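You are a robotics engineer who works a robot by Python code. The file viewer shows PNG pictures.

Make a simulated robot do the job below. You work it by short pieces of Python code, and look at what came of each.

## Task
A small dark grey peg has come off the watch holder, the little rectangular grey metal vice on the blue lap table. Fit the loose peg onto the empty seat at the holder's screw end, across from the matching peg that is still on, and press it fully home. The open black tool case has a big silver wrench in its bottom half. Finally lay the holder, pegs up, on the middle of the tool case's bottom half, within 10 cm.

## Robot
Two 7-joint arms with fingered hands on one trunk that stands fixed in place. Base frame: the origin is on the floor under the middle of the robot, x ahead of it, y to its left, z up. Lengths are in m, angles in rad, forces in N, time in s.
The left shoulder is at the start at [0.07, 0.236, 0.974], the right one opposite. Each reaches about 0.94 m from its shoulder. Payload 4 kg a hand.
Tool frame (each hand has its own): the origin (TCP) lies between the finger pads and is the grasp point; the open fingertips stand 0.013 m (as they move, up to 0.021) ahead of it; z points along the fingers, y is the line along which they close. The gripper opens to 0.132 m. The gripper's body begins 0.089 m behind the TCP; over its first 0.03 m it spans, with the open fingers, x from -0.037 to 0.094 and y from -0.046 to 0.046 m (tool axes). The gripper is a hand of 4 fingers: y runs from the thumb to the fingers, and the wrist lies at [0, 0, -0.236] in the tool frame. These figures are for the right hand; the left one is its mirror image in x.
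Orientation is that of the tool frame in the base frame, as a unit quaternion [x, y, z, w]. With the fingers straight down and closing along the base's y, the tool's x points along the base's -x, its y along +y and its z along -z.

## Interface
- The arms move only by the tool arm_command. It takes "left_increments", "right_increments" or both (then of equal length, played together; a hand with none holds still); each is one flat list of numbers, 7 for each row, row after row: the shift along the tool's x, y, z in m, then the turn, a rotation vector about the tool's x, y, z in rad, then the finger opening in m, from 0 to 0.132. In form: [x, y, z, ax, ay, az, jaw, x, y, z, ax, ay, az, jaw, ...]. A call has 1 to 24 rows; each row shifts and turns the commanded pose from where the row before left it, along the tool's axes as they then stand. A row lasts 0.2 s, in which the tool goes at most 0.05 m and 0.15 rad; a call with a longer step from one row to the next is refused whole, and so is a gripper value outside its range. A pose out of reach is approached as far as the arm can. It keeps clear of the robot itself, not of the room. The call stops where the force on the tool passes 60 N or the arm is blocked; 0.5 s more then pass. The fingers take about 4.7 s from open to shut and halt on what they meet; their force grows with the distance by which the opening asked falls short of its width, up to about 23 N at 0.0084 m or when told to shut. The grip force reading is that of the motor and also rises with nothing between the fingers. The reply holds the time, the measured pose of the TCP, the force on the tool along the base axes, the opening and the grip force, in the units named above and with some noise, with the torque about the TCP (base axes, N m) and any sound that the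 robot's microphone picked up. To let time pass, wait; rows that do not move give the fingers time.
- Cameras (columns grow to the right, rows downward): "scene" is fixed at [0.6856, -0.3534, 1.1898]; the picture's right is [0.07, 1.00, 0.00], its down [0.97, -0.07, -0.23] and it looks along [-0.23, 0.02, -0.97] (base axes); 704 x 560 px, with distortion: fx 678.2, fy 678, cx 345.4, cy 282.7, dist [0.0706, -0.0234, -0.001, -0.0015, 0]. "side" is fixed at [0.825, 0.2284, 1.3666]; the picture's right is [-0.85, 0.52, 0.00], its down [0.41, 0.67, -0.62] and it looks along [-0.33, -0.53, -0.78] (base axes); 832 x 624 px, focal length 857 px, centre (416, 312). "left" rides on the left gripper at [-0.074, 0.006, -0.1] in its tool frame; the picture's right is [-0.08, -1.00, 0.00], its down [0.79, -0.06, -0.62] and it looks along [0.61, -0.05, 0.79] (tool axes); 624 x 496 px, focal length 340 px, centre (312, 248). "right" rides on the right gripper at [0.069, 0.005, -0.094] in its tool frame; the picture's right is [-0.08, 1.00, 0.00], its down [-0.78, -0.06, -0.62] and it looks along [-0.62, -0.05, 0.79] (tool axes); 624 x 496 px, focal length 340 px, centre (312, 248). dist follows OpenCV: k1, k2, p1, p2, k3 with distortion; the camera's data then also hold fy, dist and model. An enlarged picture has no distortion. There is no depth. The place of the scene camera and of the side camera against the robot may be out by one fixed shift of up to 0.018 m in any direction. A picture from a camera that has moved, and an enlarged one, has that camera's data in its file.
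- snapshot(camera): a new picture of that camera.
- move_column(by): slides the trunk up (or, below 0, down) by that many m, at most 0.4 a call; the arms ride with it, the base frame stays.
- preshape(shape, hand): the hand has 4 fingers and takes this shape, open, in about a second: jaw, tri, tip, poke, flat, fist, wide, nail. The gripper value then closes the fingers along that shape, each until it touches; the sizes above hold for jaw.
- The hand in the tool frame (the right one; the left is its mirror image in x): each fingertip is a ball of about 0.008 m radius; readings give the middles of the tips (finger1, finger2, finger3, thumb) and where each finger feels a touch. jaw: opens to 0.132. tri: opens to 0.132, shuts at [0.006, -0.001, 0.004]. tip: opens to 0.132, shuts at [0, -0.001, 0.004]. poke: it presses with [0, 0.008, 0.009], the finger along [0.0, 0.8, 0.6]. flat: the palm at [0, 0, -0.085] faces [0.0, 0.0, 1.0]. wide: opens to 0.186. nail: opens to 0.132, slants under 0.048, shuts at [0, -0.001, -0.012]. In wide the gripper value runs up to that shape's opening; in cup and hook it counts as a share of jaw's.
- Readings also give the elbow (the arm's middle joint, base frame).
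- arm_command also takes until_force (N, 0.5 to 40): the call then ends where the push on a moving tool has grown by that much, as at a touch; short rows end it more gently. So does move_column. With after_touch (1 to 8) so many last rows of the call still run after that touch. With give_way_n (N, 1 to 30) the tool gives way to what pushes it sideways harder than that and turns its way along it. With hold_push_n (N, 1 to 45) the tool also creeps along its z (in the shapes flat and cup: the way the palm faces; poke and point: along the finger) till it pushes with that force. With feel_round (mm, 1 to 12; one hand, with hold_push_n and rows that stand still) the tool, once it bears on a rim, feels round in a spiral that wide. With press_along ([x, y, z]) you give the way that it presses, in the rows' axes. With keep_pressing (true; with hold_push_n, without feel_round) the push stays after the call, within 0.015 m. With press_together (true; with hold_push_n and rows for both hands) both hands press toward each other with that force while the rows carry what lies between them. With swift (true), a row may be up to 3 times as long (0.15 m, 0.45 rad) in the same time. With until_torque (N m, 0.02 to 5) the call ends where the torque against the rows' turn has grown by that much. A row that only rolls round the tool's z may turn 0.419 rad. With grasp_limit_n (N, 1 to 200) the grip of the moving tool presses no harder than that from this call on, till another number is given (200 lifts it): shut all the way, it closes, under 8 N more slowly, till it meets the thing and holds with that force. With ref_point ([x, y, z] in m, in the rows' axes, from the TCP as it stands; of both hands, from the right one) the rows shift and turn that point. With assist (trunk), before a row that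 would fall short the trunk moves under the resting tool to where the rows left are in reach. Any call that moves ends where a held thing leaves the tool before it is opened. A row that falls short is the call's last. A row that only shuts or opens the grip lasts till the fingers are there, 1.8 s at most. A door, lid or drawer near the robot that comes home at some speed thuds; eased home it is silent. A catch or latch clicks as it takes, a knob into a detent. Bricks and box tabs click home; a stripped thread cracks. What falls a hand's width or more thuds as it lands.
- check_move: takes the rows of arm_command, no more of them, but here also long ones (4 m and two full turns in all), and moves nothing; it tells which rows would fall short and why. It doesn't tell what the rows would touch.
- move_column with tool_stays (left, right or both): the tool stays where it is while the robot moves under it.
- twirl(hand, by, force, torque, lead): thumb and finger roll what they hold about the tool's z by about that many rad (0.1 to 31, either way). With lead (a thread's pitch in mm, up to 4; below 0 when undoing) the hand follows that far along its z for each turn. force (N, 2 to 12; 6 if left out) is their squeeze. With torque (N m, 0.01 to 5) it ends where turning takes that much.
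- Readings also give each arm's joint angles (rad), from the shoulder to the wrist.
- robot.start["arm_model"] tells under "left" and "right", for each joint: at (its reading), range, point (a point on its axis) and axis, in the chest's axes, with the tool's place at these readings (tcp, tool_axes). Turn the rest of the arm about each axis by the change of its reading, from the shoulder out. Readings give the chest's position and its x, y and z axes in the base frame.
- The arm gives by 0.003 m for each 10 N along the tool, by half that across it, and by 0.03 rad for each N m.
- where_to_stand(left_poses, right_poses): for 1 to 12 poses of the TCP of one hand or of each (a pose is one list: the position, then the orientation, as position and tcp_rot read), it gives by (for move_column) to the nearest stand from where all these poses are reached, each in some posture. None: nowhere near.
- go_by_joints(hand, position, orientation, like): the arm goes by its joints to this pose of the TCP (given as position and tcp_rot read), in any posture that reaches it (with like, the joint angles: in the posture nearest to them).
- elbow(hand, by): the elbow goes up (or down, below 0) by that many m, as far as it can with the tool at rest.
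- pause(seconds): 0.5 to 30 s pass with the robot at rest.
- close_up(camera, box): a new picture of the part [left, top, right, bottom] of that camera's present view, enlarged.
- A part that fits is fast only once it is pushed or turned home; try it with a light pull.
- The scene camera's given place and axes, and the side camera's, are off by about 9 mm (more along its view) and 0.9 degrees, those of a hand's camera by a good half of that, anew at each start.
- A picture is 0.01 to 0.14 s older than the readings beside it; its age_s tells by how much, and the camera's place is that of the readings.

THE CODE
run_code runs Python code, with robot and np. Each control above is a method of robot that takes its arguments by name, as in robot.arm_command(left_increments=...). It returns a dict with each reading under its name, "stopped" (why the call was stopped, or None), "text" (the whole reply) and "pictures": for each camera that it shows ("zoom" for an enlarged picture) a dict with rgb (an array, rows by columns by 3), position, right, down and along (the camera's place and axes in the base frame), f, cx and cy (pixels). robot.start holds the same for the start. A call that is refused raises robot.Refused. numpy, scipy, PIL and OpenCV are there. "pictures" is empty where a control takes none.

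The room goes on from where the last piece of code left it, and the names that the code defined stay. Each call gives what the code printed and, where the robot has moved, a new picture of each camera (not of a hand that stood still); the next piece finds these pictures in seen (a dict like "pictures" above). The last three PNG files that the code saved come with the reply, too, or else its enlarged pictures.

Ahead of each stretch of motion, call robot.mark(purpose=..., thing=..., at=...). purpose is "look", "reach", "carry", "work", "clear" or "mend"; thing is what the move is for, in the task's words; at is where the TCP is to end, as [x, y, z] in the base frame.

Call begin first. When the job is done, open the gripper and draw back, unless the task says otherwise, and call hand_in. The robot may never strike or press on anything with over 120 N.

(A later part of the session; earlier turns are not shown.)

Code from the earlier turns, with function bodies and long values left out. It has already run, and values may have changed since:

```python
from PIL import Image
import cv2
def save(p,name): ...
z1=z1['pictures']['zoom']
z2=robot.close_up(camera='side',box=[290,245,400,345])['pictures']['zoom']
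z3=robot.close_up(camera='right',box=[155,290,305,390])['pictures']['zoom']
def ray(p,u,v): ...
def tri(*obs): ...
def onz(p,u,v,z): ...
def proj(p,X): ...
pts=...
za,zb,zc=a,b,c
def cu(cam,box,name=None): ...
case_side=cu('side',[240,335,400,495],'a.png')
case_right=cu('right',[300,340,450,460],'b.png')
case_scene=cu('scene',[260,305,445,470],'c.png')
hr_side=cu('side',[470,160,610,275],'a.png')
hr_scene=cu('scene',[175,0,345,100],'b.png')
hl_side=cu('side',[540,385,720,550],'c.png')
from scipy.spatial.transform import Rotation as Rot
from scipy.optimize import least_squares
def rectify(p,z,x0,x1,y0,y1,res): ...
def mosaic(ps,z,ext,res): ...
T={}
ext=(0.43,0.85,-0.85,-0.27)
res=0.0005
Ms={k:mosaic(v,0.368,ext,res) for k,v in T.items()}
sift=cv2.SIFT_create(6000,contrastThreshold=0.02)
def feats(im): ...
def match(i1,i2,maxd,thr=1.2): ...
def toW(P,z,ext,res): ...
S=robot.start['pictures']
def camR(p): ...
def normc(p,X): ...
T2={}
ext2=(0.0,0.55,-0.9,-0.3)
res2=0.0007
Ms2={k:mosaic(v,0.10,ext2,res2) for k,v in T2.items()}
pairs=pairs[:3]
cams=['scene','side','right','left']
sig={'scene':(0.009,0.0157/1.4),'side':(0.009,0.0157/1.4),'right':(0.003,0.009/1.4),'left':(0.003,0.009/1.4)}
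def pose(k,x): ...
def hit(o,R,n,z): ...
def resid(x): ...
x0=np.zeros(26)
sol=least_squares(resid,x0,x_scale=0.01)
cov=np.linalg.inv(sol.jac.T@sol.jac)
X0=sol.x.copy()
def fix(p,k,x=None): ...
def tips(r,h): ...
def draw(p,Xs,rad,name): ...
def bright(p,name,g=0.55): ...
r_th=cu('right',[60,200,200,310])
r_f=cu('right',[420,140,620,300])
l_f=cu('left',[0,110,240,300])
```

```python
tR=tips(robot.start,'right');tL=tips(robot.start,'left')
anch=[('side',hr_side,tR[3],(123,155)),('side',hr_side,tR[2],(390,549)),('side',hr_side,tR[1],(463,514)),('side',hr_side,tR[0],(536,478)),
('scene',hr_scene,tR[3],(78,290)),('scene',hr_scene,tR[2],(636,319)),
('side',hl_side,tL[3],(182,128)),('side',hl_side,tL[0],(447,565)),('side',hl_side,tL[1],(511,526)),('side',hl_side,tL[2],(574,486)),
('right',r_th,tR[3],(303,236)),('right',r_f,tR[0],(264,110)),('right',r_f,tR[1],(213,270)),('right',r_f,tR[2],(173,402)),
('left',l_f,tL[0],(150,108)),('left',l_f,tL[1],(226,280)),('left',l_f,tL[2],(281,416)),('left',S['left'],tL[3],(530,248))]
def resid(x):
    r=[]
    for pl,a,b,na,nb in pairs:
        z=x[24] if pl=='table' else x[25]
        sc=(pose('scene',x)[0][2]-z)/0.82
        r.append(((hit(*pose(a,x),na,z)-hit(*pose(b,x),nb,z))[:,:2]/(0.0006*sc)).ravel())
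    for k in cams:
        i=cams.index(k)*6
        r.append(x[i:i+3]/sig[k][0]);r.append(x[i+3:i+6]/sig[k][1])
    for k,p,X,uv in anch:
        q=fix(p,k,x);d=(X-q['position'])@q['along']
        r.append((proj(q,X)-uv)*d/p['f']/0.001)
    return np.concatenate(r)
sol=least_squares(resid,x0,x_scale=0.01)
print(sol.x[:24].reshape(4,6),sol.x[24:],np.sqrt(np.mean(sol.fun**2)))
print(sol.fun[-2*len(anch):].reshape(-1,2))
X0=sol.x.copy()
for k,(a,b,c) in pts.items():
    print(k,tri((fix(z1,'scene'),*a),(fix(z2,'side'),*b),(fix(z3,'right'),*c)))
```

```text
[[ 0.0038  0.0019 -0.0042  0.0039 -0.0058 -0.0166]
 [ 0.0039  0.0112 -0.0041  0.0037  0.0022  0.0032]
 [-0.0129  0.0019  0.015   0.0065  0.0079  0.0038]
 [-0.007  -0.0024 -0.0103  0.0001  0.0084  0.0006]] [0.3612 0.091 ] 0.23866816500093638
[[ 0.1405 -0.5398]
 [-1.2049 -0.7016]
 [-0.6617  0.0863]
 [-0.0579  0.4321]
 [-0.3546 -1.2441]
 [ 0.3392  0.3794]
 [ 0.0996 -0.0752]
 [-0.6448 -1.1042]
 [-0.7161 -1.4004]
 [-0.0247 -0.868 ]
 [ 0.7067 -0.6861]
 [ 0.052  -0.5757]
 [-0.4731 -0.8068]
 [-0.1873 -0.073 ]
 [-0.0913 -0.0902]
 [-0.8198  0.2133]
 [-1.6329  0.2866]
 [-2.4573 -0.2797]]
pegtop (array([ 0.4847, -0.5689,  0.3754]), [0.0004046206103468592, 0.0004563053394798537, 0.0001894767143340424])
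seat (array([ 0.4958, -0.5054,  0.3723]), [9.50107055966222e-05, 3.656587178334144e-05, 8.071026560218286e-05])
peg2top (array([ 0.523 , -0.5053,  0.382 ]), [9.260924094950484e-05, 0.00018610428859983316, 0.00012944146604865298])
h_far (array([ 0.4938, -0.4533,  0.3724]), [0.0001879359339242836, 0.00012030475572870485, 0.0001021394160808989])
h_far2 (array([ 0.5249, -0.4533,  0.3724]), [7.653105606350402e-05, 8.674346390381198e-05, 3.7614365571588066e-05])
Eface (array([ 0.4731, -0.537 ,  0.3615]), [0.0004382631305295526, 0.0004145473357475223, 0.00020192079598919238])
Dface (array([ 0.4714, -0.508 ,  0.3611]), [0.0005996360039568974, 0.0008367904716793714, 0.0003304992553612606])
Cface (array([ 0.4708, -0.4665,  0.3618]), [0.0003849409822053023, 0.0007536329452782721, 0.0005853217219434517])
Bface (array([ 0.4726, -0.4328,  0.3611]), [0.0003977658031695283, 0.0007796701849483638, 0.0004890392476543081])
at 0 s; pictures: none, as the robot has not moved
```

```python
def resid(x):
    r=[]
    for pl,a,b,na,nb in pairs:
        z=x[24] if pl=='table' else x[25]
        sc=(pose('scene',x)[0][2]-z)/0.82
        r.append(((hit(*pose(a,x),na,z)-hit(*pose(b,x),nb,z))[:,:2]/(0.0004*sc)).ravel())
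    for k in cams:
        i=cams.index(k)*6
        r.append(x[i:i+3]@camR(S[k])/(sig[k][0]*np.array([1,1,4 if k in('left','right') else 2])));r.append(x[i+3:i+6]/sig[k][1])
    for k,p,X,uv in anch:
        q=fix(p,k,x);d=(X-q['position'])@q['along']
        r.append((proj(q,X)-uv)*d/p['f']/0.001)
    return np.concatenate(r)
sol=least_squares(resid,X0,x_scale=0.01)
print(sol.x[:24].reshape(4,6),sol.x[24:],np.sqrt(np.mean(sol.fun**2)))
print(np.abs(sol.fun[-2*len(anch):]).max())
X0=sol.x.copy();ZT=X0[24]
for k,(a,b,c) in pts.items():
    print(k,tri((fix(z1,'scene'),*a),(fix(z2,'side'),*b),(fix(z3,'right'),*c))[0])
cs,cd,cr=fix(case_scene,'scene'),fix(case_side,'side'),fix(case_right,'right')
cp={'loop foot A':[(218,142),(486,180),(206,130)],
'loop foot B':[(200,175),(445,179),(181,150)],
'loop foot C':[(347,210),(475,311),(341,174)],
'strap in1':[(386,324),(383,384),(365,240)],
'strap in2':[(421,359),(363,427),(404,258)],
'screw1':[(363,362),(334,368),(340,287)],
'screw2':[(339,396),(294,361),(311,303)],
'knob1':[(513,417),(338,510),(480,317)],
'screw3':[(485,416),(328,487),(452,313)],
'wrench ear':[(551,412),(358,551),(518,305)],
'tooltip':[(124,261),(342,158),(96,212)]}
for k,(a,b,c) in cp.items():
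    X,e=tri((cs,*a),(cd,*b),(cr,*c));print(k,X,'h',round(X[2]-ZT,4),np.round(e,4))
def ortho(ps,z,ext,res,name,g=0.6,step=0.02):
    im=mosaic(ps,z,ext,res);im=(255*(im/255.)**g).astype(np.uint8)
    for x in np.arange(np.ceil(ext[0]/step)*step,ext[1],step):
        r=int(round((x-ext[0])/res));cv2.line(im,(0,r),(12,r),(255,255,0),1);cv2.putText(im,'%.3f'%x,(14,r+4),0,0.4,(255,255,0))
        for y in np.arange(np.ceil(ext[2]/step)*step,ext[3],step):
            cv2.circle(im,(int(round((y-ext[2])/res)),r),1,(0,255,255),-1)
    for y in np.arange(np.ceil(ext[2]/step)*step,ext[3],step):
        c=int(round((y-ext[2])/res));cv2.putText(im,'%.3f'%y,(c-22,12),0,0.4,(255,255,0))
    if name: Image.fromarray(im).save(name)
    return im
ec=(0.51,0.73,-0.46,-0.22)
ortho([cs],ZT+0.005,ec,0.00025,'a.png');bright(case_side,'b.png');bright(cu('right',[330,350,440,430]),'c.png')
```

```text
[[ 0.0039  0.002  -0.0037  0.0038 -0.0058 -0.0163]
 [ 0.0038  0.0117 -0.0036  0.0036  0.0023  0.0035]
 [-0.0131  0.0018  0.0152  0.0065  0.0079  0.0041]
 [-0.0068 -0.0026 -0.0105  0.0004  0.0093  0.0007]] [0.3613 0.091 ] 0.3215218867649231
2.6989999900363655
pegtop [ 0.4847 -0.569   0.3755]
seat [ 0.4958 -0.5054  0.3724]
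peg2top [ 0.5229 -0.5053  0.3821]
h_far [ 0.4937 -0.4533  0.3725]
h_far2 [ 0.5248 -0.4532  0.3725]
Eface [ 0.4731 -0.537   0.3616]
Dface [ 0.4713 -0.508   0.3612]
Cface [ 0.4707 -0.4665  0.3618]
Bface [ 0.4726 -0.4328  0.3612]
loop foot A [ 0.5742 -0.3768  0.3681] h 0.0067 [0.0008 0.0012 0.0009]
loop foot B [ 0.5857 -0.3845  0.3675] h 0.0062 [0.0009 0.0017 0.001 ]
loop foot C [ 0.6025 -0.3332  0.3669] h 0.0056 [0.0001 0.0003 0.0003]
strap in1 [ 0.6431 -0.3233  0.3674] h 0.0061 [0.0002 0.0002 0.0001]
strap in2 [ 0.6561 -0.3112  0.3677] h 0.0064 [0.0012 0.0007 0.0018]
screw1 [ 0.6559 -0.3326  0.3764] h 0.015 [0.0001 0.0001 0.0001]
screw2 [ 0.6664 -0.3419  0.3763] h 0.015 [0.0001 0.0001 0.0001]
knob1 [ 0.679  -0.2834  0.3771] h 0.0158 [0.0001 0.0002 0.0002]
screw3 [ 0.6777 -0.293   0.3761] h 0.0148 [0.0001 0.0002 0.    ]
wrench ear [ 0.679  -0.2695  0.3731] h 0.0117 [0.0009 0.0009 0.0005]
tooltip [ 0.6137 -0.4122  0.3698] h 0.0085 [0.     0.0001 0.0001]
at 0 s; pictures: a.png, b.png, c.png
```

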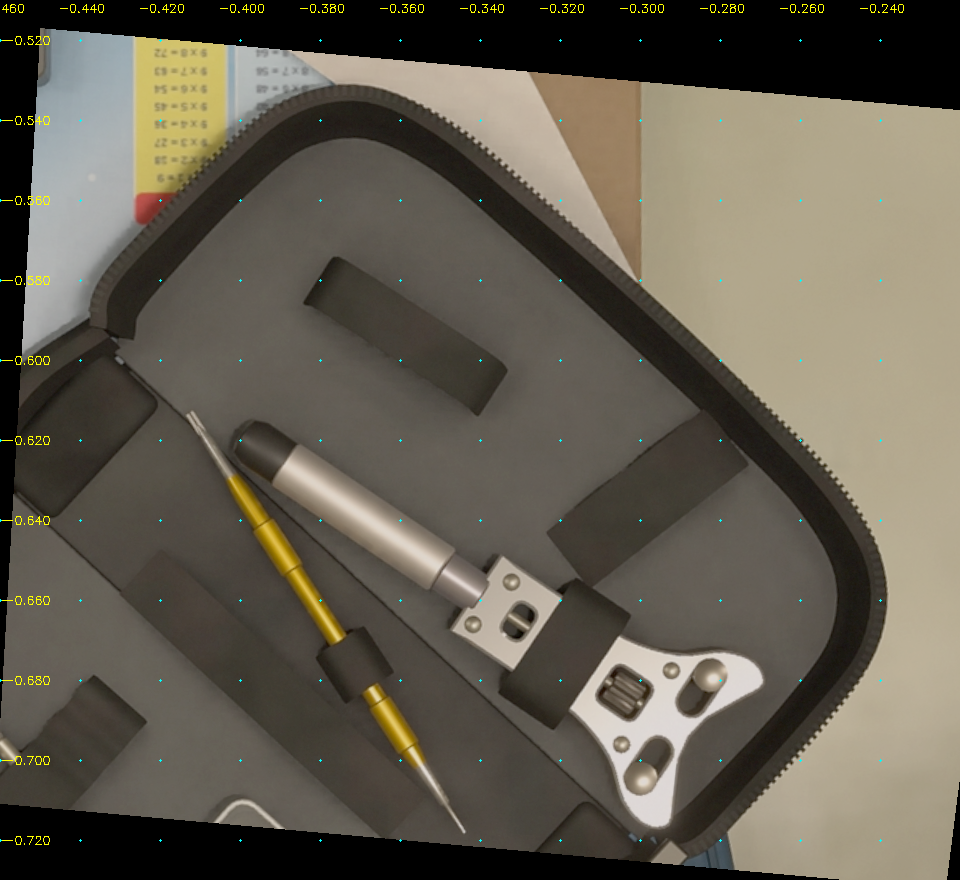

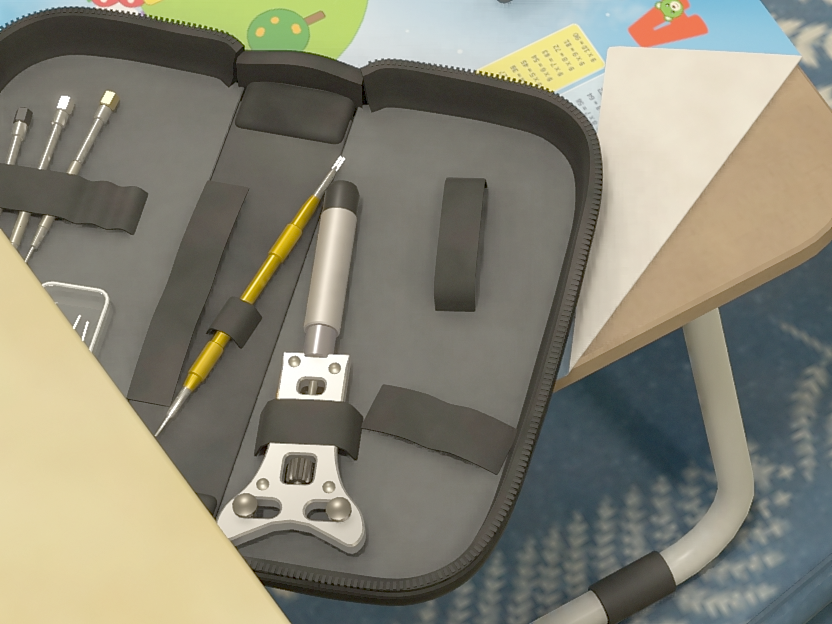

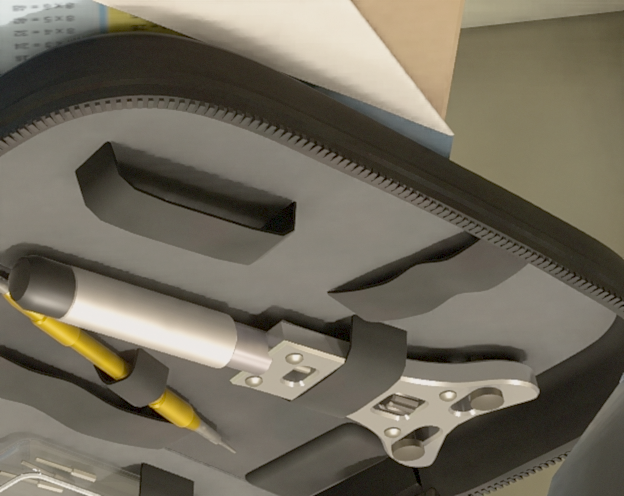

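```python
def circ(c,r,n=60,R=np.eye(3)):
    t=np.linspace(0,2*np.pi,n);return np.array(c)+r*np.c_[np.cos(t),np.sin(t),0*t]@R.T
def over(p,curves,name,g=0.6,up=1):
    im=(255*(p['rgb']/255.)**g).astype(np.uint8)
    if up!=1: im=cv2.resize(im,None,fx=up,fy=up,interpolation=cv2.INTER_CUBIC)
    cols=[(255,0,0),(0,255,0),(0,255,255),(255,255,0),(255,0,255)]
    for i,C in enumerate(curves):
        uv=(np.array([proj(p,X) for X in C])+0.5)*up-0.5
        cv2.polylines(im,[np.round(uv*16).astype(np.int32)],False,cols[i%5],1,cv2.LINE_AA,4)
    if name: Image.fromarray(im).save(name)
    return im
fa,fb=fix(za,'side'),fix(zb,'right')
zs=cu('scene',[135,275,165,299]);fs=fix(zs,'scene')
print(tri((fa,370,292),(fb,289,427)))
PEG=[(0.0051,0.0),(0.006,-0.0008),(0.006,-0.0062),(0.0045,-0.0062),(0.0045,-0.0097),(0.003,-0.0097),(0.003,-0.0145)]
def pegc(top,R=np.eye(3)): return [circ(np.array(top)+R@np.array([0,0,h]),r,R=R) for r,h in PEG]
top=np.array([0.4847,-0.569,ZT+0.0145])
over(fa,pegc(top),'a.png');over(fb,pegc(top),'b.png');over(fs,pegc(top),'c.png');
```

```text
(array([ 0.4844, -0.5688,  0.3768]), [5.139439498454564e-05, 5.139439498475874e-05])
at 0 s; pictures: a.png, b.png, c.png
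```

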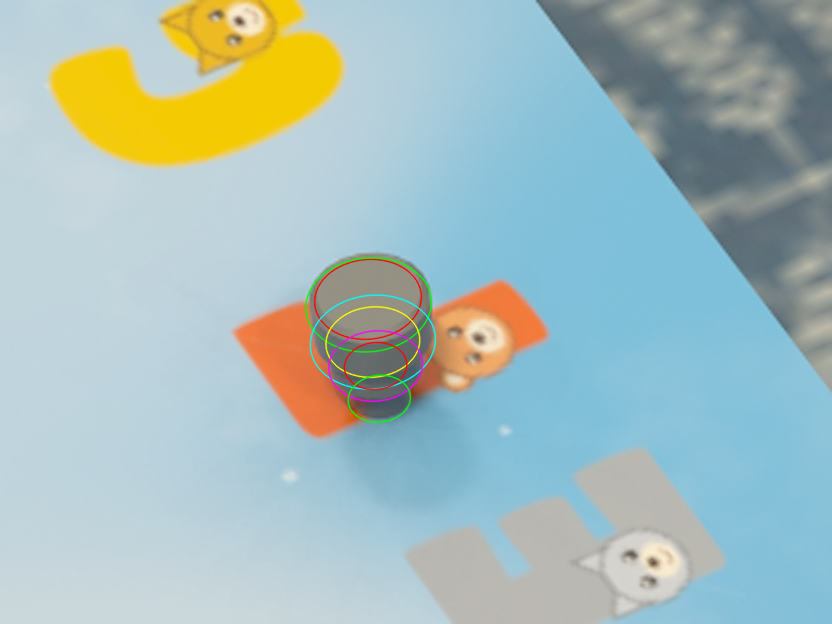

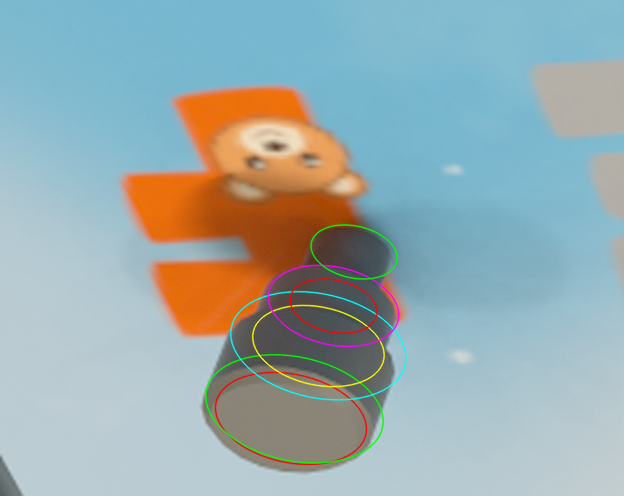

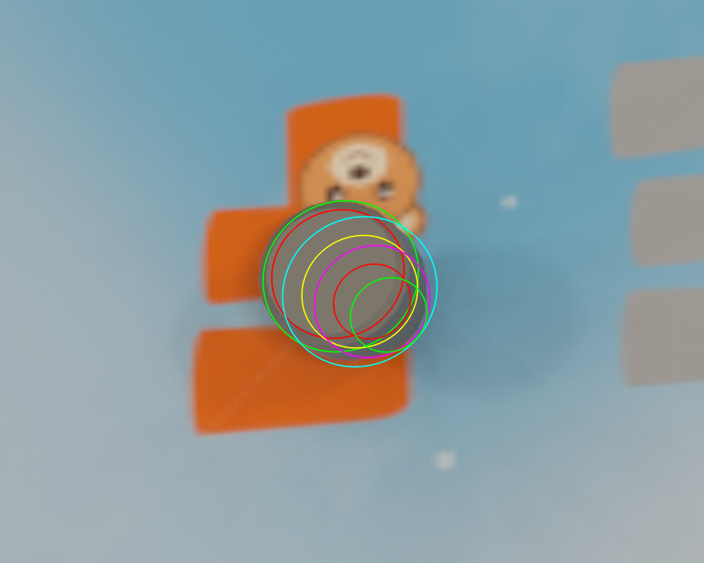

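```python
RD=Rot.from_quat([0,1,0,0])
def Ry(deg): return Rot.from_euler('z',deg,degrees=True)*RD
print('wood corner',tri((fix(S['scene'],'scene'),495,490),(fix(S['side'],'side'),183,350)))
def P7(p,deg): return [float(t) for t in list(p)+list(Ry(deg).as_quat())]
for poses in ([P7([0.4845,-0.569,0.378],45),P7([0.496,-0.505,0.385],45),P7([0.509,-0.48,0.376],90),P7([0.62,-0.34,0.385],55)],
              [P7([0.62,-0.34,0.385],145)],[P7([0.62,-0.34,0.385],-35)],[P7([0.509,-0.48,0.376],-90)]):
    print(robot.where_to_stand(right_poses=poses)['text'])
def rows_to(p0,R0,way,jaw0,step=0.04,astep=0.13):
    # way: list of (p,R,jaw[,n])
    rows=[];p=np.array(p0,float);R=R0;j=jaw0
    for w in way:
        p1,R1,j1=np.array(w[0],float),w[1],w[2]
        rv=(R.inv()*R1).as_rotvec()
        n=w[3] if len(w)>3 else max(1,int(np.ceil(max(np.linalg.norm(p1-p)/step,np.linalg.norm(rv)/astep))))
        Rc=R
        for i in range(n):
            rows+=list(Rc.inv().apply((p1-p)/n))+list(rv/n)+[j+(j1-j)*(i+1)/n]
            Rc=Rc*Rot.from_rotvec(rv/n)
        p,R,j=p1,R1,j1
    return [float(t) for t in rows]
st=robot.start
rw=rows_to(st['right_position'],Rot.from_quat(st['right_tcp_rot']),[([0.4845,-0.569,0.42],Ry(45),0.04,8),([0.4845,-0.569,0.378],Ry(45),0.04,1),([0.496,-0.505,0.385],Ry(45),0.04,2),([0.509,-0.48,0.376],Ry(90),0.04,4),([0.62,-0.34,0.385],Ry(55),0.04,4),([0.62,-0.34,0.385],Ry(145),0.04,4)],0.132)
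print(robot.check_move(right_increments=rw))
```

```text
wood corner (array([ 0.7492, -0.2583,  0.7214]), [0.021007652165125054, 0.021007652165124988])
by: -0.3
by: -0.3
by: -0.3
by: -0.1
{'stopped': None, 'text': 'every row is in reach\nright fingertips at the last pose, as now bent (base frame): [[0.596, -0.413, 0.382], [0.577, -0.4, 0.382], [0.558, -0.387, 0.382], [0.663, -0.278, 0.383]]', 'every row is in reach': '', 'right fingertips at the last pose, as now bent (base frame)': [[0.596, -0.413, 0.382], [0.577, -0.4, 0.382], [0.558, -0.387, 0.382], [0.663, -0.278, 0.383]], 'pictures': {}}
at 0 s; pictures: scene, side
```

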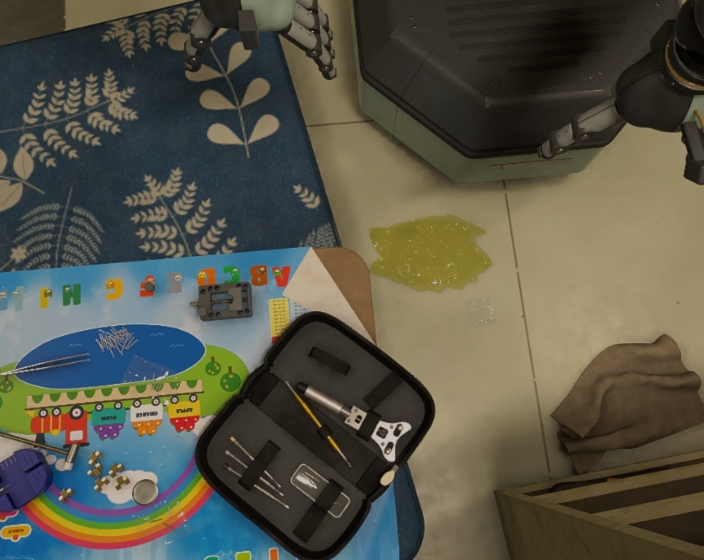

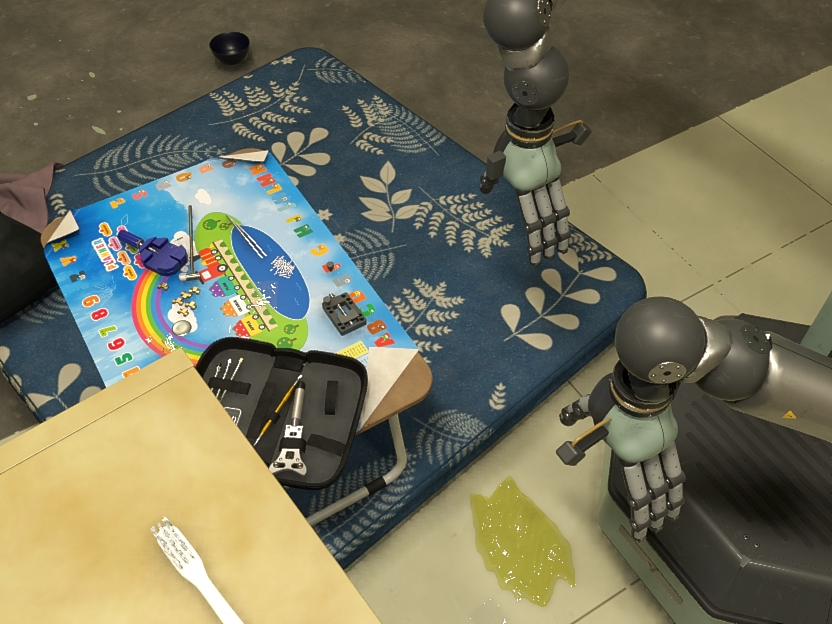

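```python
AM=robot.start['arm_model']['right']
def fk(q):
    R=np.eye(3);t=np.zeros(3);ps=[]
    for a,p,ax,qi in zip(AM['at'],AM['point'],AM['axis'],q):
        Ri=Rot.from_rotvec(np.array(ax)/np.linalg.norm(ax)*(qi-a)).as_matrix();p=np.array(p)
        ps.append(R@p+t);t=R@(p-Ri@p)+t;R=R@Ri
    return R@np.array(AM['tcp'])+t,R@np.array(AM['tool_axes']).T,ps
lo,hi=np.array(AM['range']).T
def ik(p,R,q0,dz=0):
    c=np.array(st['chest position'])+[0,0,dz]
    def f(q):
        pp,RR,_=fk(q);return np.r_[(pp+c-p)*100,Rot.from_matrix(RR@R.as_matrix().T).as_rotvec()*30,(q-q0)*0.05]
    s=least_squares(f,np.clip(q0,lo+1e-3,hi-1e-3),bounds=(lo,hi));return s.x,np.linalg.norm(s.fun[:6]),fk(s.x)[2][3]+c
print(lo,hi)
for dz in (0,-0.08,-0.15):
    q=np.array(AM['at']);print(dz)
    for p,d in [([0.38,-0.49,0.46],22),([0.4845,-0.569,0.378],45),([0.496,-0.505,0.385],45),([0.509,-0.48,0.376],90),([0.62,-0.34,0.385],55),([0.62,-0.34,0.385],145)]:
        q,e,el=ik(np.array(p),Ry(d),q,dz);print(np.round(q,2),round(e,3),el)
```

```text
[-1.1519 -0.4014 -2.5656  0.0349 -1.4661 -2.0071 -3.002 ] [2.9671 2.5656 2.5656 2.5133 1.4661 2.0071 3.002 ]
0
[ 0.05  1.13 -0.26  1.65 -1.4  -0.45 -0.27] 0.0 [ 0.1085 -0.5475  0.823 ]
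[ 0.63  0.85 -0.65  0.71 -1.19 -0.43 -1.29] 0.001 [ 0.2338 -0.4851  0.7937]
[ 0.57  0.84 -0.63  0.94 -1.25 -0.52 -1.08] 0.0 [ 0.2255 -0.4816  0.782 ]
[ 0.66  0.82 -0.83  0.93 -1.2  -0.44 -1.77] 0.0 [ 0.2436 -0.4745  0.7886]
[ 0.9   0.38 -0.7   0.45 -1.14 -0.72 -1.33] 0.0 [ 0.3448 -0.346   0.7899]
[ 1.01  0.38 -1.11  0.41 -1.16 -0.39 -2.7 ] 0.001 [ 0.3598 -0.3392  0.8099]
-0.08
[-0.85  1.84  0.26  1.9  -0.95 -0.01  0.09] 0.0 [ 0.1649 -0.5687  0.9389]
[-1.15  2.3  -0.03  1.49 -0.26  0.31 -0.12] 4.201 [ 0.2934 -0.4959  0.9609]
[-1.15  2.42 -0.02  1.58 -0.24  0.28  0.03] 3.499 [ 0.3219 -0.4645  0.9736]
[-1.15  2.48 -0.02  1.61 -0.21  0.25 -0.69] 4.667 [ 0.3327 -0.4502  0.9784]
[-1.15  2.57  0.27  1.62 -0.38  0.24  0.05] 9.778 [ 0.3529 -0.4178  0.9886]
[-1.15  2.57  0.27  1.61 -0.38  0.24 -1.52] 9.781 [ 0.3529 -0.4178  0.9886]
-0.15
[-0.52  1.72  0.24  1.97 -1.25  0.01  0.08] 0.0 [ 0.1267 -0.578   0.8623]
[-1.15  2.17  0.27  1.39 -0.66  0.38 -0.34] 0.0 [ 0.269  -0.517   0.8813]
[-1.13  2.22  0.33  1.52 -0.7   0.3  -0.21] 0.0 [ 0.2816 -0.5052  0.8922]
[-1.14  2.37  0.21  1.54 -0.52  0.34 -0.84] 0.0 [ 0.3137 -0.4727  0.9048]
[-1.15  2.57  0.39  1.54 -0.55  0.34  0.  ] 5.129 [ 0.3542 -0.4148  0.9206]
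[-1.15  2.57  0.39  1.54 -0.55  0.34 -1.57] 5.132 [ 0.3542 -0.4148  0.9206]
at 0 s; pictures: none, as the robot has not moved
```

```python
robot.mark(purpose='reach',thing='loose peg',at=[0.4845,-0.569,0.379])
r=robot.preshape(shape='tip',hand='right');print(r['text'])
```

```text
t: 0.9
left_position: [0.4077, -0.0309, 0.5133]
left_tcp_rot: [0.001, 1.0, 0.001, 0.0]
left_force: [0.3, -0.6, 0.7]
left_ft_torque: [0.01, 0.04, 0.0]
left_gripper_width: 0.1318
left_grasp_force: 0.0
left_shape: jaw
left_fingertips: [[-0.0234, 0.0736, 0.0047], [-0.0002, 0.0737, 0.0048], [0.0234, 0.0745, 0.0049], [-0.0001, -0.0759, 0.0044]]
left_joint angles: [0.188, -0.044, -0.766, 1.808, 0.248, -1.986, 2.105]
left_elbow: [0.1566, 0.1972, 0.6405]
right_position: [0.2668, -0.4041, 0.5038]
right_tcp_rot: [0.0, 1.0, -0.001, -0.002]
right_force: [0.2, 0.3, 0.1]
right_ft_torque: [-0.01, 0.03, -0.02]
right_gripper_width: 0.132
right_grasp_force: 0.0
right_shape: tip
right_fingertips: [[0.0228, 0.099, -0.0103], [-0.0001, 0.074, 0.0055], [-0.0231, 0.0989, -0.0105], [0.0006, -0.0763, 0.004]]
right_joint angles: [-0.637, 1.464, 0.068, 2.258, -1.164, -0.421, 0.56]
right_elbow: [0.0741, -0.5804, 0.927]
trunk travel left (down, up): [-0.453, 0.487]
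chest position: [0.0023, -0.0021, 0.9741]
chest axes: [[1.0, 0.0001, -0.0019], [0.0, 1.0, 0.0019], [0.0019, -0.0019, 1.0]]
at 1 s; pictures: scene, side
```

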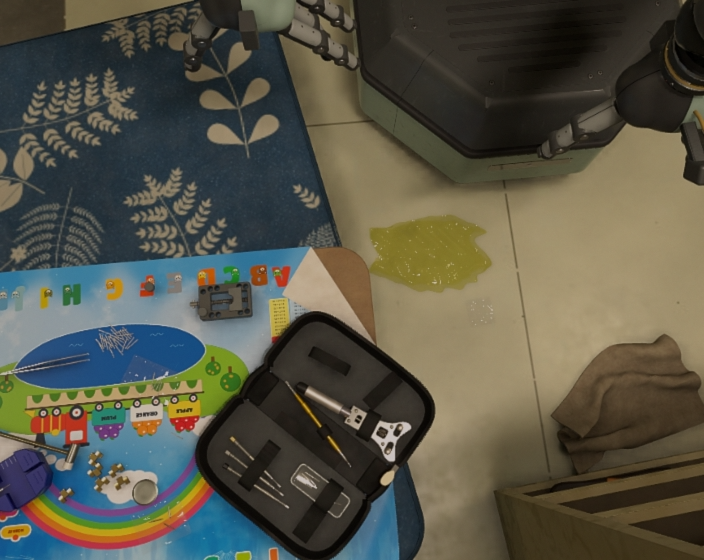

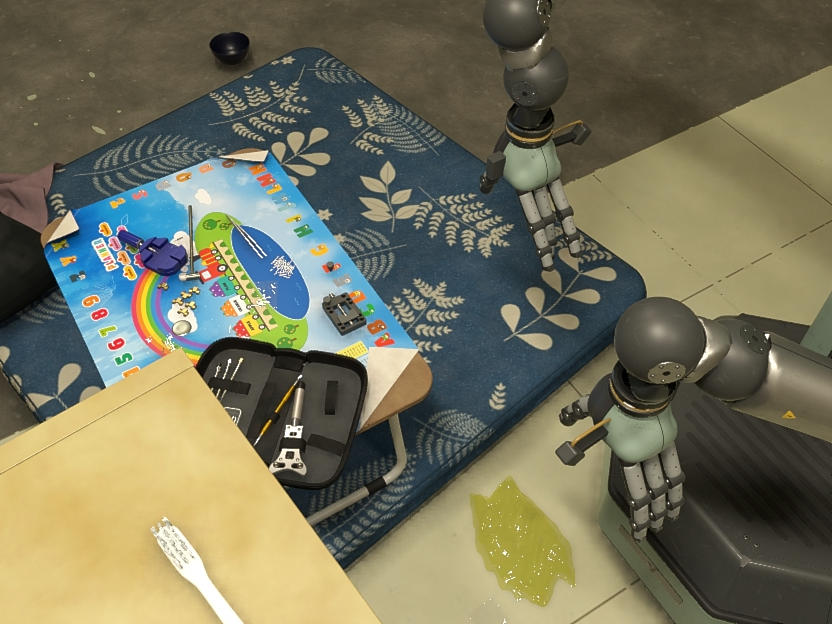

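```python
def cur(r): return np.array(r['right_position'],float),Rot.from_quat(r['right_tcp_rot'])
def show(r):
    print('\n'.join(l for l in r['text'].split('\n') if not l.startswith(('left_','chest axes','trunk'))));print('stopped:',r['stopped'])
p0,R0=cur(r)
hov=np.array([0.4845,-0.569,0.410])+Ry(45).apply([0,0.001,0])
n=20;way=[]
rv=(R0.inv()*Ry(45)).as_rotvec()
for i in range(1,n+1):
    t=i/n;s=t*t*(3-2*t)
    p=p0+(hov-p0)*s;p[2]=p0[2]+(hov[2]-p0[2])*s**2.5
    way.append((p,R0*Rot.from_rotvec(rv*s),0.132+(0.026-0.132)*t,1))
rw=rows_to(p0,R0,way,0.132)
print(robot.check_move(right_increments=rw)['text'])
r=robot.arm_command(right_increments=rw);show(r);print(hov,Ry(45).as_quat())
r_h1=r
```

```text
every row is in reach
right fingertips at the last pose, as now bent (base frame): [[0.397, -0.514, 0.422], [0.431, -0.516, 0.407], [0.429, -0.481, 0.422], [0.538, -0.622, 0.408]]
t: 6.2
right_position: [0.4828, -0.568, 0.4121]
right_tcp_rot: [-0.381, 0.925, 0.002, 0.002]
right_force: [0.9, 0.9, 0.2]
right_ft_torque: [-0.03, -0.03, -0.02]
right_gripper_width: 0.026
right_grasp_force: 0.0
right_shape: tip
right_fingertips: [[0.0233, 0.1005, -0.0121], [0.0002, 0.0196, 0.0054], [-0.0225, 0.1016, -0.0108], [0.0002, -0.0228, 0.0033]]
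right_joint angles: [0.681, 0.974, -0.822, 0.902, -1.243, -0.318, -1.087]
right_elbow: [0.2215, -0.5109, 0.8231]
right joints allow a turn about the tool's z of: [6.283, -2.094]
chest position: [0.0033, -0.0014, 0.974]
stopped: None
[ 0.4838 -0.5683  0.41  ] [-0.3827  0.9239  0.      0.    ]
at 6 s; pictures: scene, right, side
```

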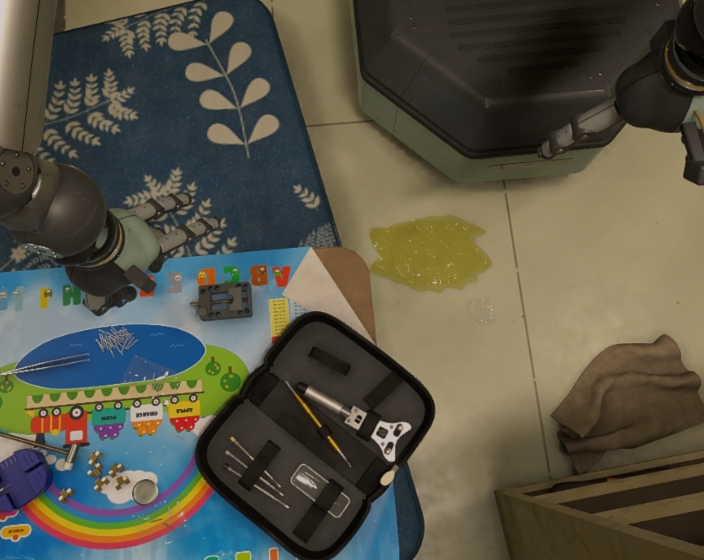

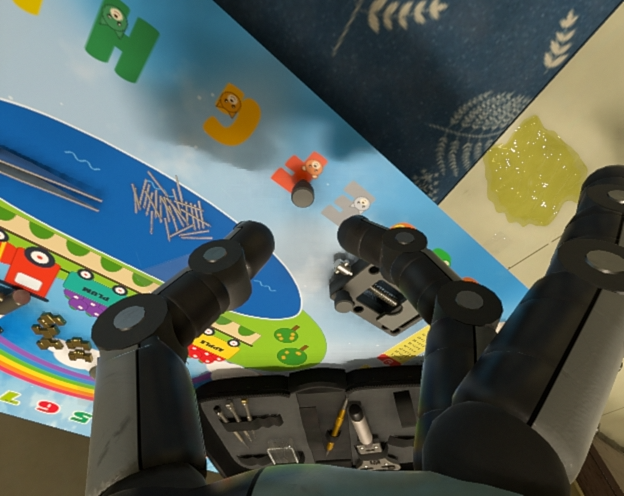

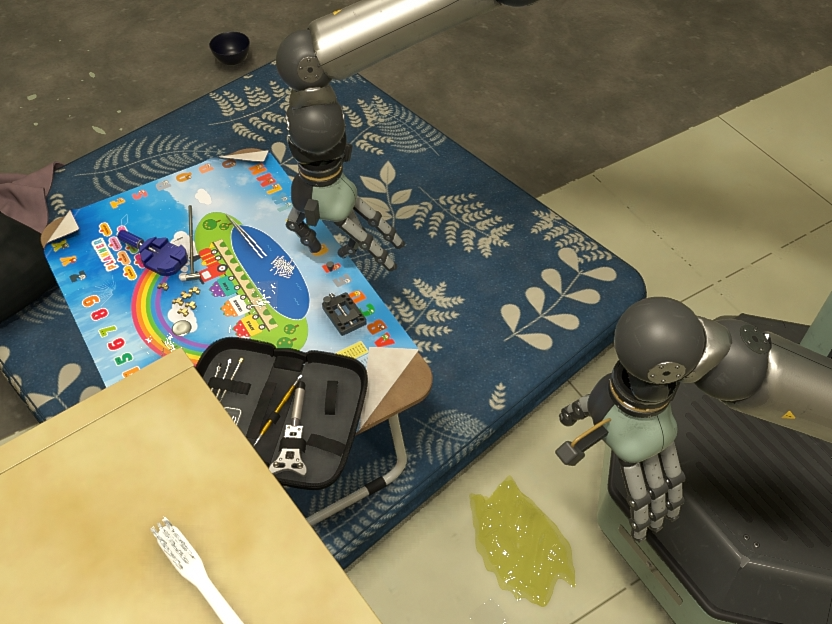

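```python
extm=(0.44,0.72,-0.78,-0.38);resm=0.0003
MAPs=mosaic([fix(p,'scene') for p in T['scene']]+[fix(z1,'scene')],ZT,extm,resm)
MAPd=mosaic([fix(p,'side') for p in T['side']]+[fix(z2,'side')],ZT,extm,resm)
# hand camera correction in its own axes
Rn0=camR(S['right']);o0,Rc0=pose('right',X0)
dT=Rn0.T@(o0-S['right']['position']);dR=Rn0.T@Rc0
def setp(p,o,R):
    q=dict(p);q['position']=o;q['right'],q['down'],q['along']=R.T;return q
def hfix(p):
    Rn=camR(p);return setp(p,p['position']+Rn@dT,Rn@dR)
def pnp(p,verbose=True):
    q=hfix(p)
    for it in range(2):
        im=mosaic([q],ZT,extm,resm);W=[];N=[]
        for M in (MAPs,MAPd):
            P=match(M,im,50,1.5)
            W.append(toW(P[:,:2],ZT,extm,resm));N.append(normc(q,toW(P[:,2:],ZT,extm,resm)))
        W=np.vstack(W);N=np.vstack(N);o=q['position'];R=camR(q)
        def f(x): return ((normc(setp(q,o+x[:3],Rot.from_rotvec(x[3:]).as_matrix()@R),W)-N)*340).ravel()
        s=least_squares(f,np.zeros(6),loss='soft_l1',f_scale=0.3,x_scale=0.01)
        q=setp(q,o+s.x[:3],Rot.from_rotvec(s.x[3:]).as_matrix()@R)
    h=hfix(p)
    if verbose: print('pnp n',len(W),'rms',np.sqrt(np.mean(s.fun**2)).round(3),'dpos',q['position']-h['position'],'drot',Rot.from_matrix(camR(q)@camR(h).T).as_rotvec())
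    return q
def like(p,q): return setp(p,q['position'],camR(q))
H1=seen['right'];q1=pnp(H1)
h1z=cu('right',[215,140,395,283]);s1z=cu('side',[290,225,380,292]);c1z=cu('scene',[80,240,200,336])
top=np.array([0.4844,-0.5688,ZT+0.0155])
PEG=[(0.0051,0.0),(0.0059,-0.0008),(0.0056,-0.0065),(0.0045,-0.0108),(0.0028,-0.0155)]
def ballc(p,X,r=0.008):
    d=X-p['position'];d=d/np.linalg.norm(d);a=np.cross(d,[0,0,1.]);a/=np.linalg.norm(a);b=np.cross(d,a)
    return circ(X,r,R=np.array([a,b,d]).T)
t=tips(r,'right')
p=like(h1z,q1);ph=hfix(h1z)
over(ph,pegc(top)+[ballc(ph,t[1]),ballc(ph,t[3])],'a.png',up=2)
p=fix(s1z,'side');over(p,pegc(top)+[ballc(p,t[1]),ballc(p,t[3])],'b.png')
p=fix(c1z,'scene');over(p,pegc(top)+[ballc(p,t[1]),ballc(p,t[3])],'c.png');
```

```text
pnp n 174 rms 0.252 dpos [-0.0002 -0.0001  0.0002] drot [-0.0014  0.0012 -0.0001]
at 6 s; pictures: a.png, b.png, c.png
```

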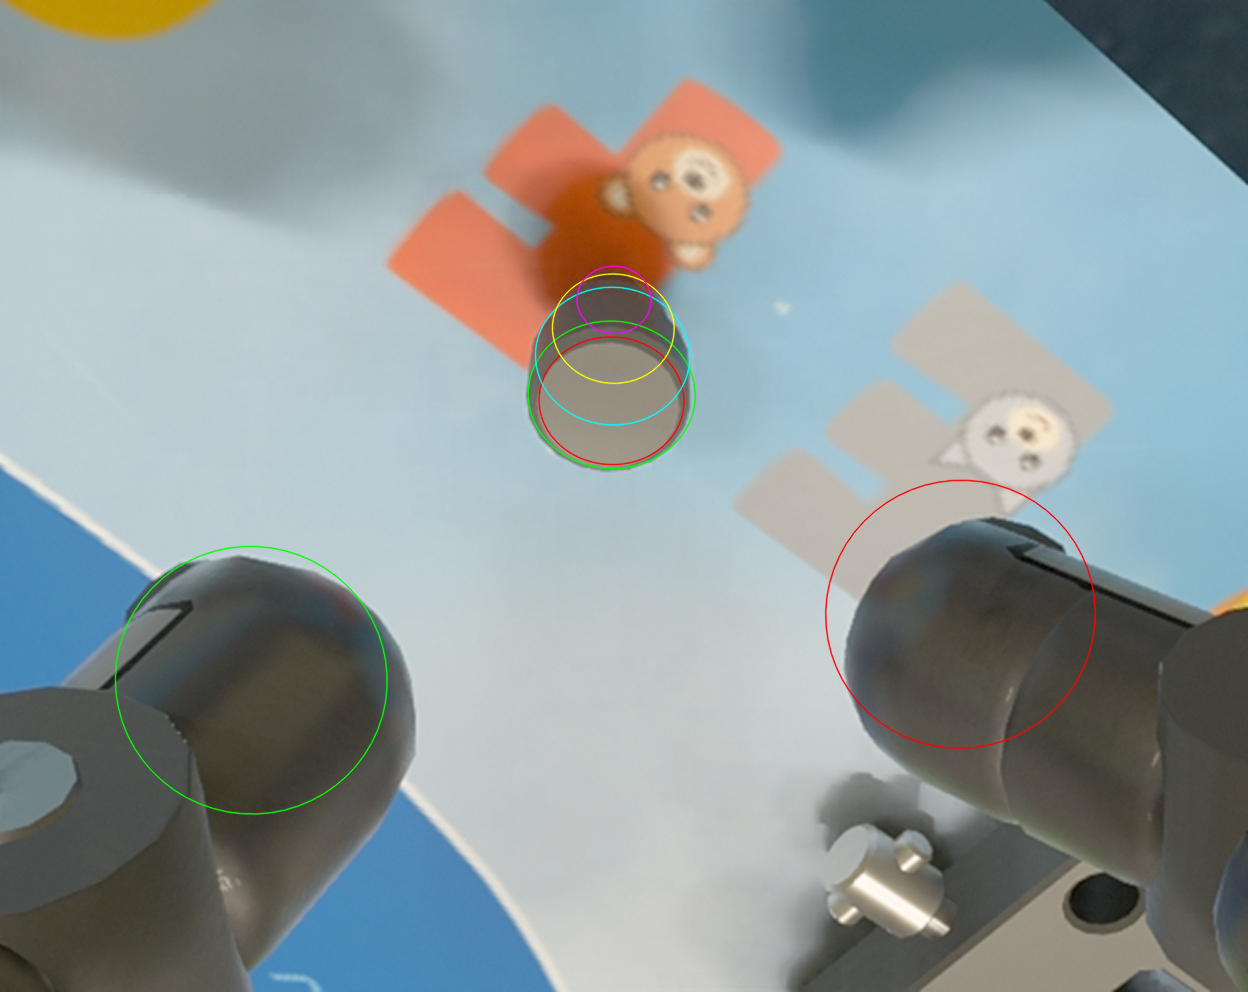

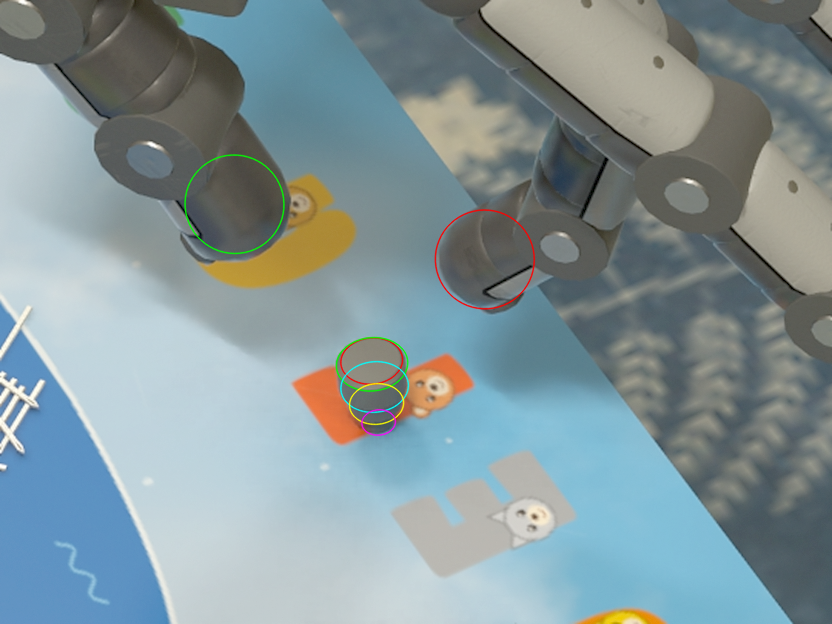

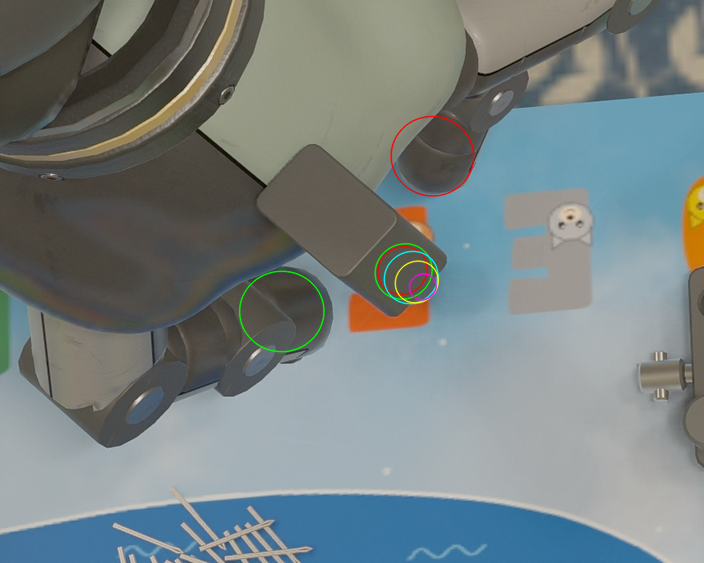

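```python
pc,Rc=cur(r)
hq=like(h1z,q1)
for nm,a,b,c in [('thumb',(266,708),(236,207),(286,313)),('finger',(981,650),(487,260),(436,156))]:
    X,e=tri((hq,a[0]/2,a[1]/2),(fix(s1z,'side'),*b),(fix(c1z,'scene'),*c))
    print(nm,X,np.round(e,4),'tool',Rc.inv().apply(X-pc))
print('peg top',tri((hq,609/2,404/2),(fix(s1z,'side'),372,360),(fa,370,292),(fb,289,427),(fs,337,273)))
print('seat',onz(hq,1103/2,902/2,ZT+0.0112), tri((hq,1103/2,902/2),(fix(z1,'scene'),364,238),(fix(z2,'side'),407,318)))
for i in range(3):
    s=robot.snapshot(camera='right');print(s['text'],s['pictures']['right']['position'],s['pictures']['right']['along'])
hs=cu('scene',[185,275,245,325]);hd=cu('side',[315,285,372,338]);hh=cu('right',[320,245,400,320])
seat=np.array([0.4958,-0.5054,ZT+0.0112]);top2=np.array([0.5229,-0.5053,ZT+0.0112+0.0108])
over(fix(hs,'scene'),[circ(seat,0.0034)]+pegc(top2)[:2],'a.png',up=2)
over(fix(hd,'side'),[circ(seat,0.0034)]+pegc(top2)[:4],'b.png',up=2)
over(like(hh,q1),[circ(seat,0.0034)]+pegc(top2)[:4],'c.png',up=2);
```

```text
thumb [ 0.4992 -0.583   0.4094] [0.0001 0.0002 0.0003] tool [-0.001  -0.0222  0.0026]
finger [ 0.4692 -0.5527  0.4082] [0.0003 0.0001 0.0004] tool [-0.0011  0.0205  0.004 ]
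peg top (array([ 0.4845, -0.5689,  0.3767]), [0.0001381548757332823, 0.0002927734083943815, 0.00010177525677267502, 0.0001075799422406423, 0.00037742347675145336])
seat [ 0.4962 -0.5048  0.3725] (array([ 0.4959, -0.5052,  0.373 ]), [8.453760697839605e-05, 0.00019669163416973377, 0.0001670086775623893])
taken [ 0.4305 -0.6119  0.5077] [ 0.4712  0.4027 -0.7848]
taken [ 0.4305 -0.6119  0.5077] [ 0.4712  0.4027 -0.7848]
taken [ 0.4305 -0.6119  0.5077] [ 0.4712  0.4027 -0.7848]
at 6 s; pictures: a.png, b.png, c.png
```

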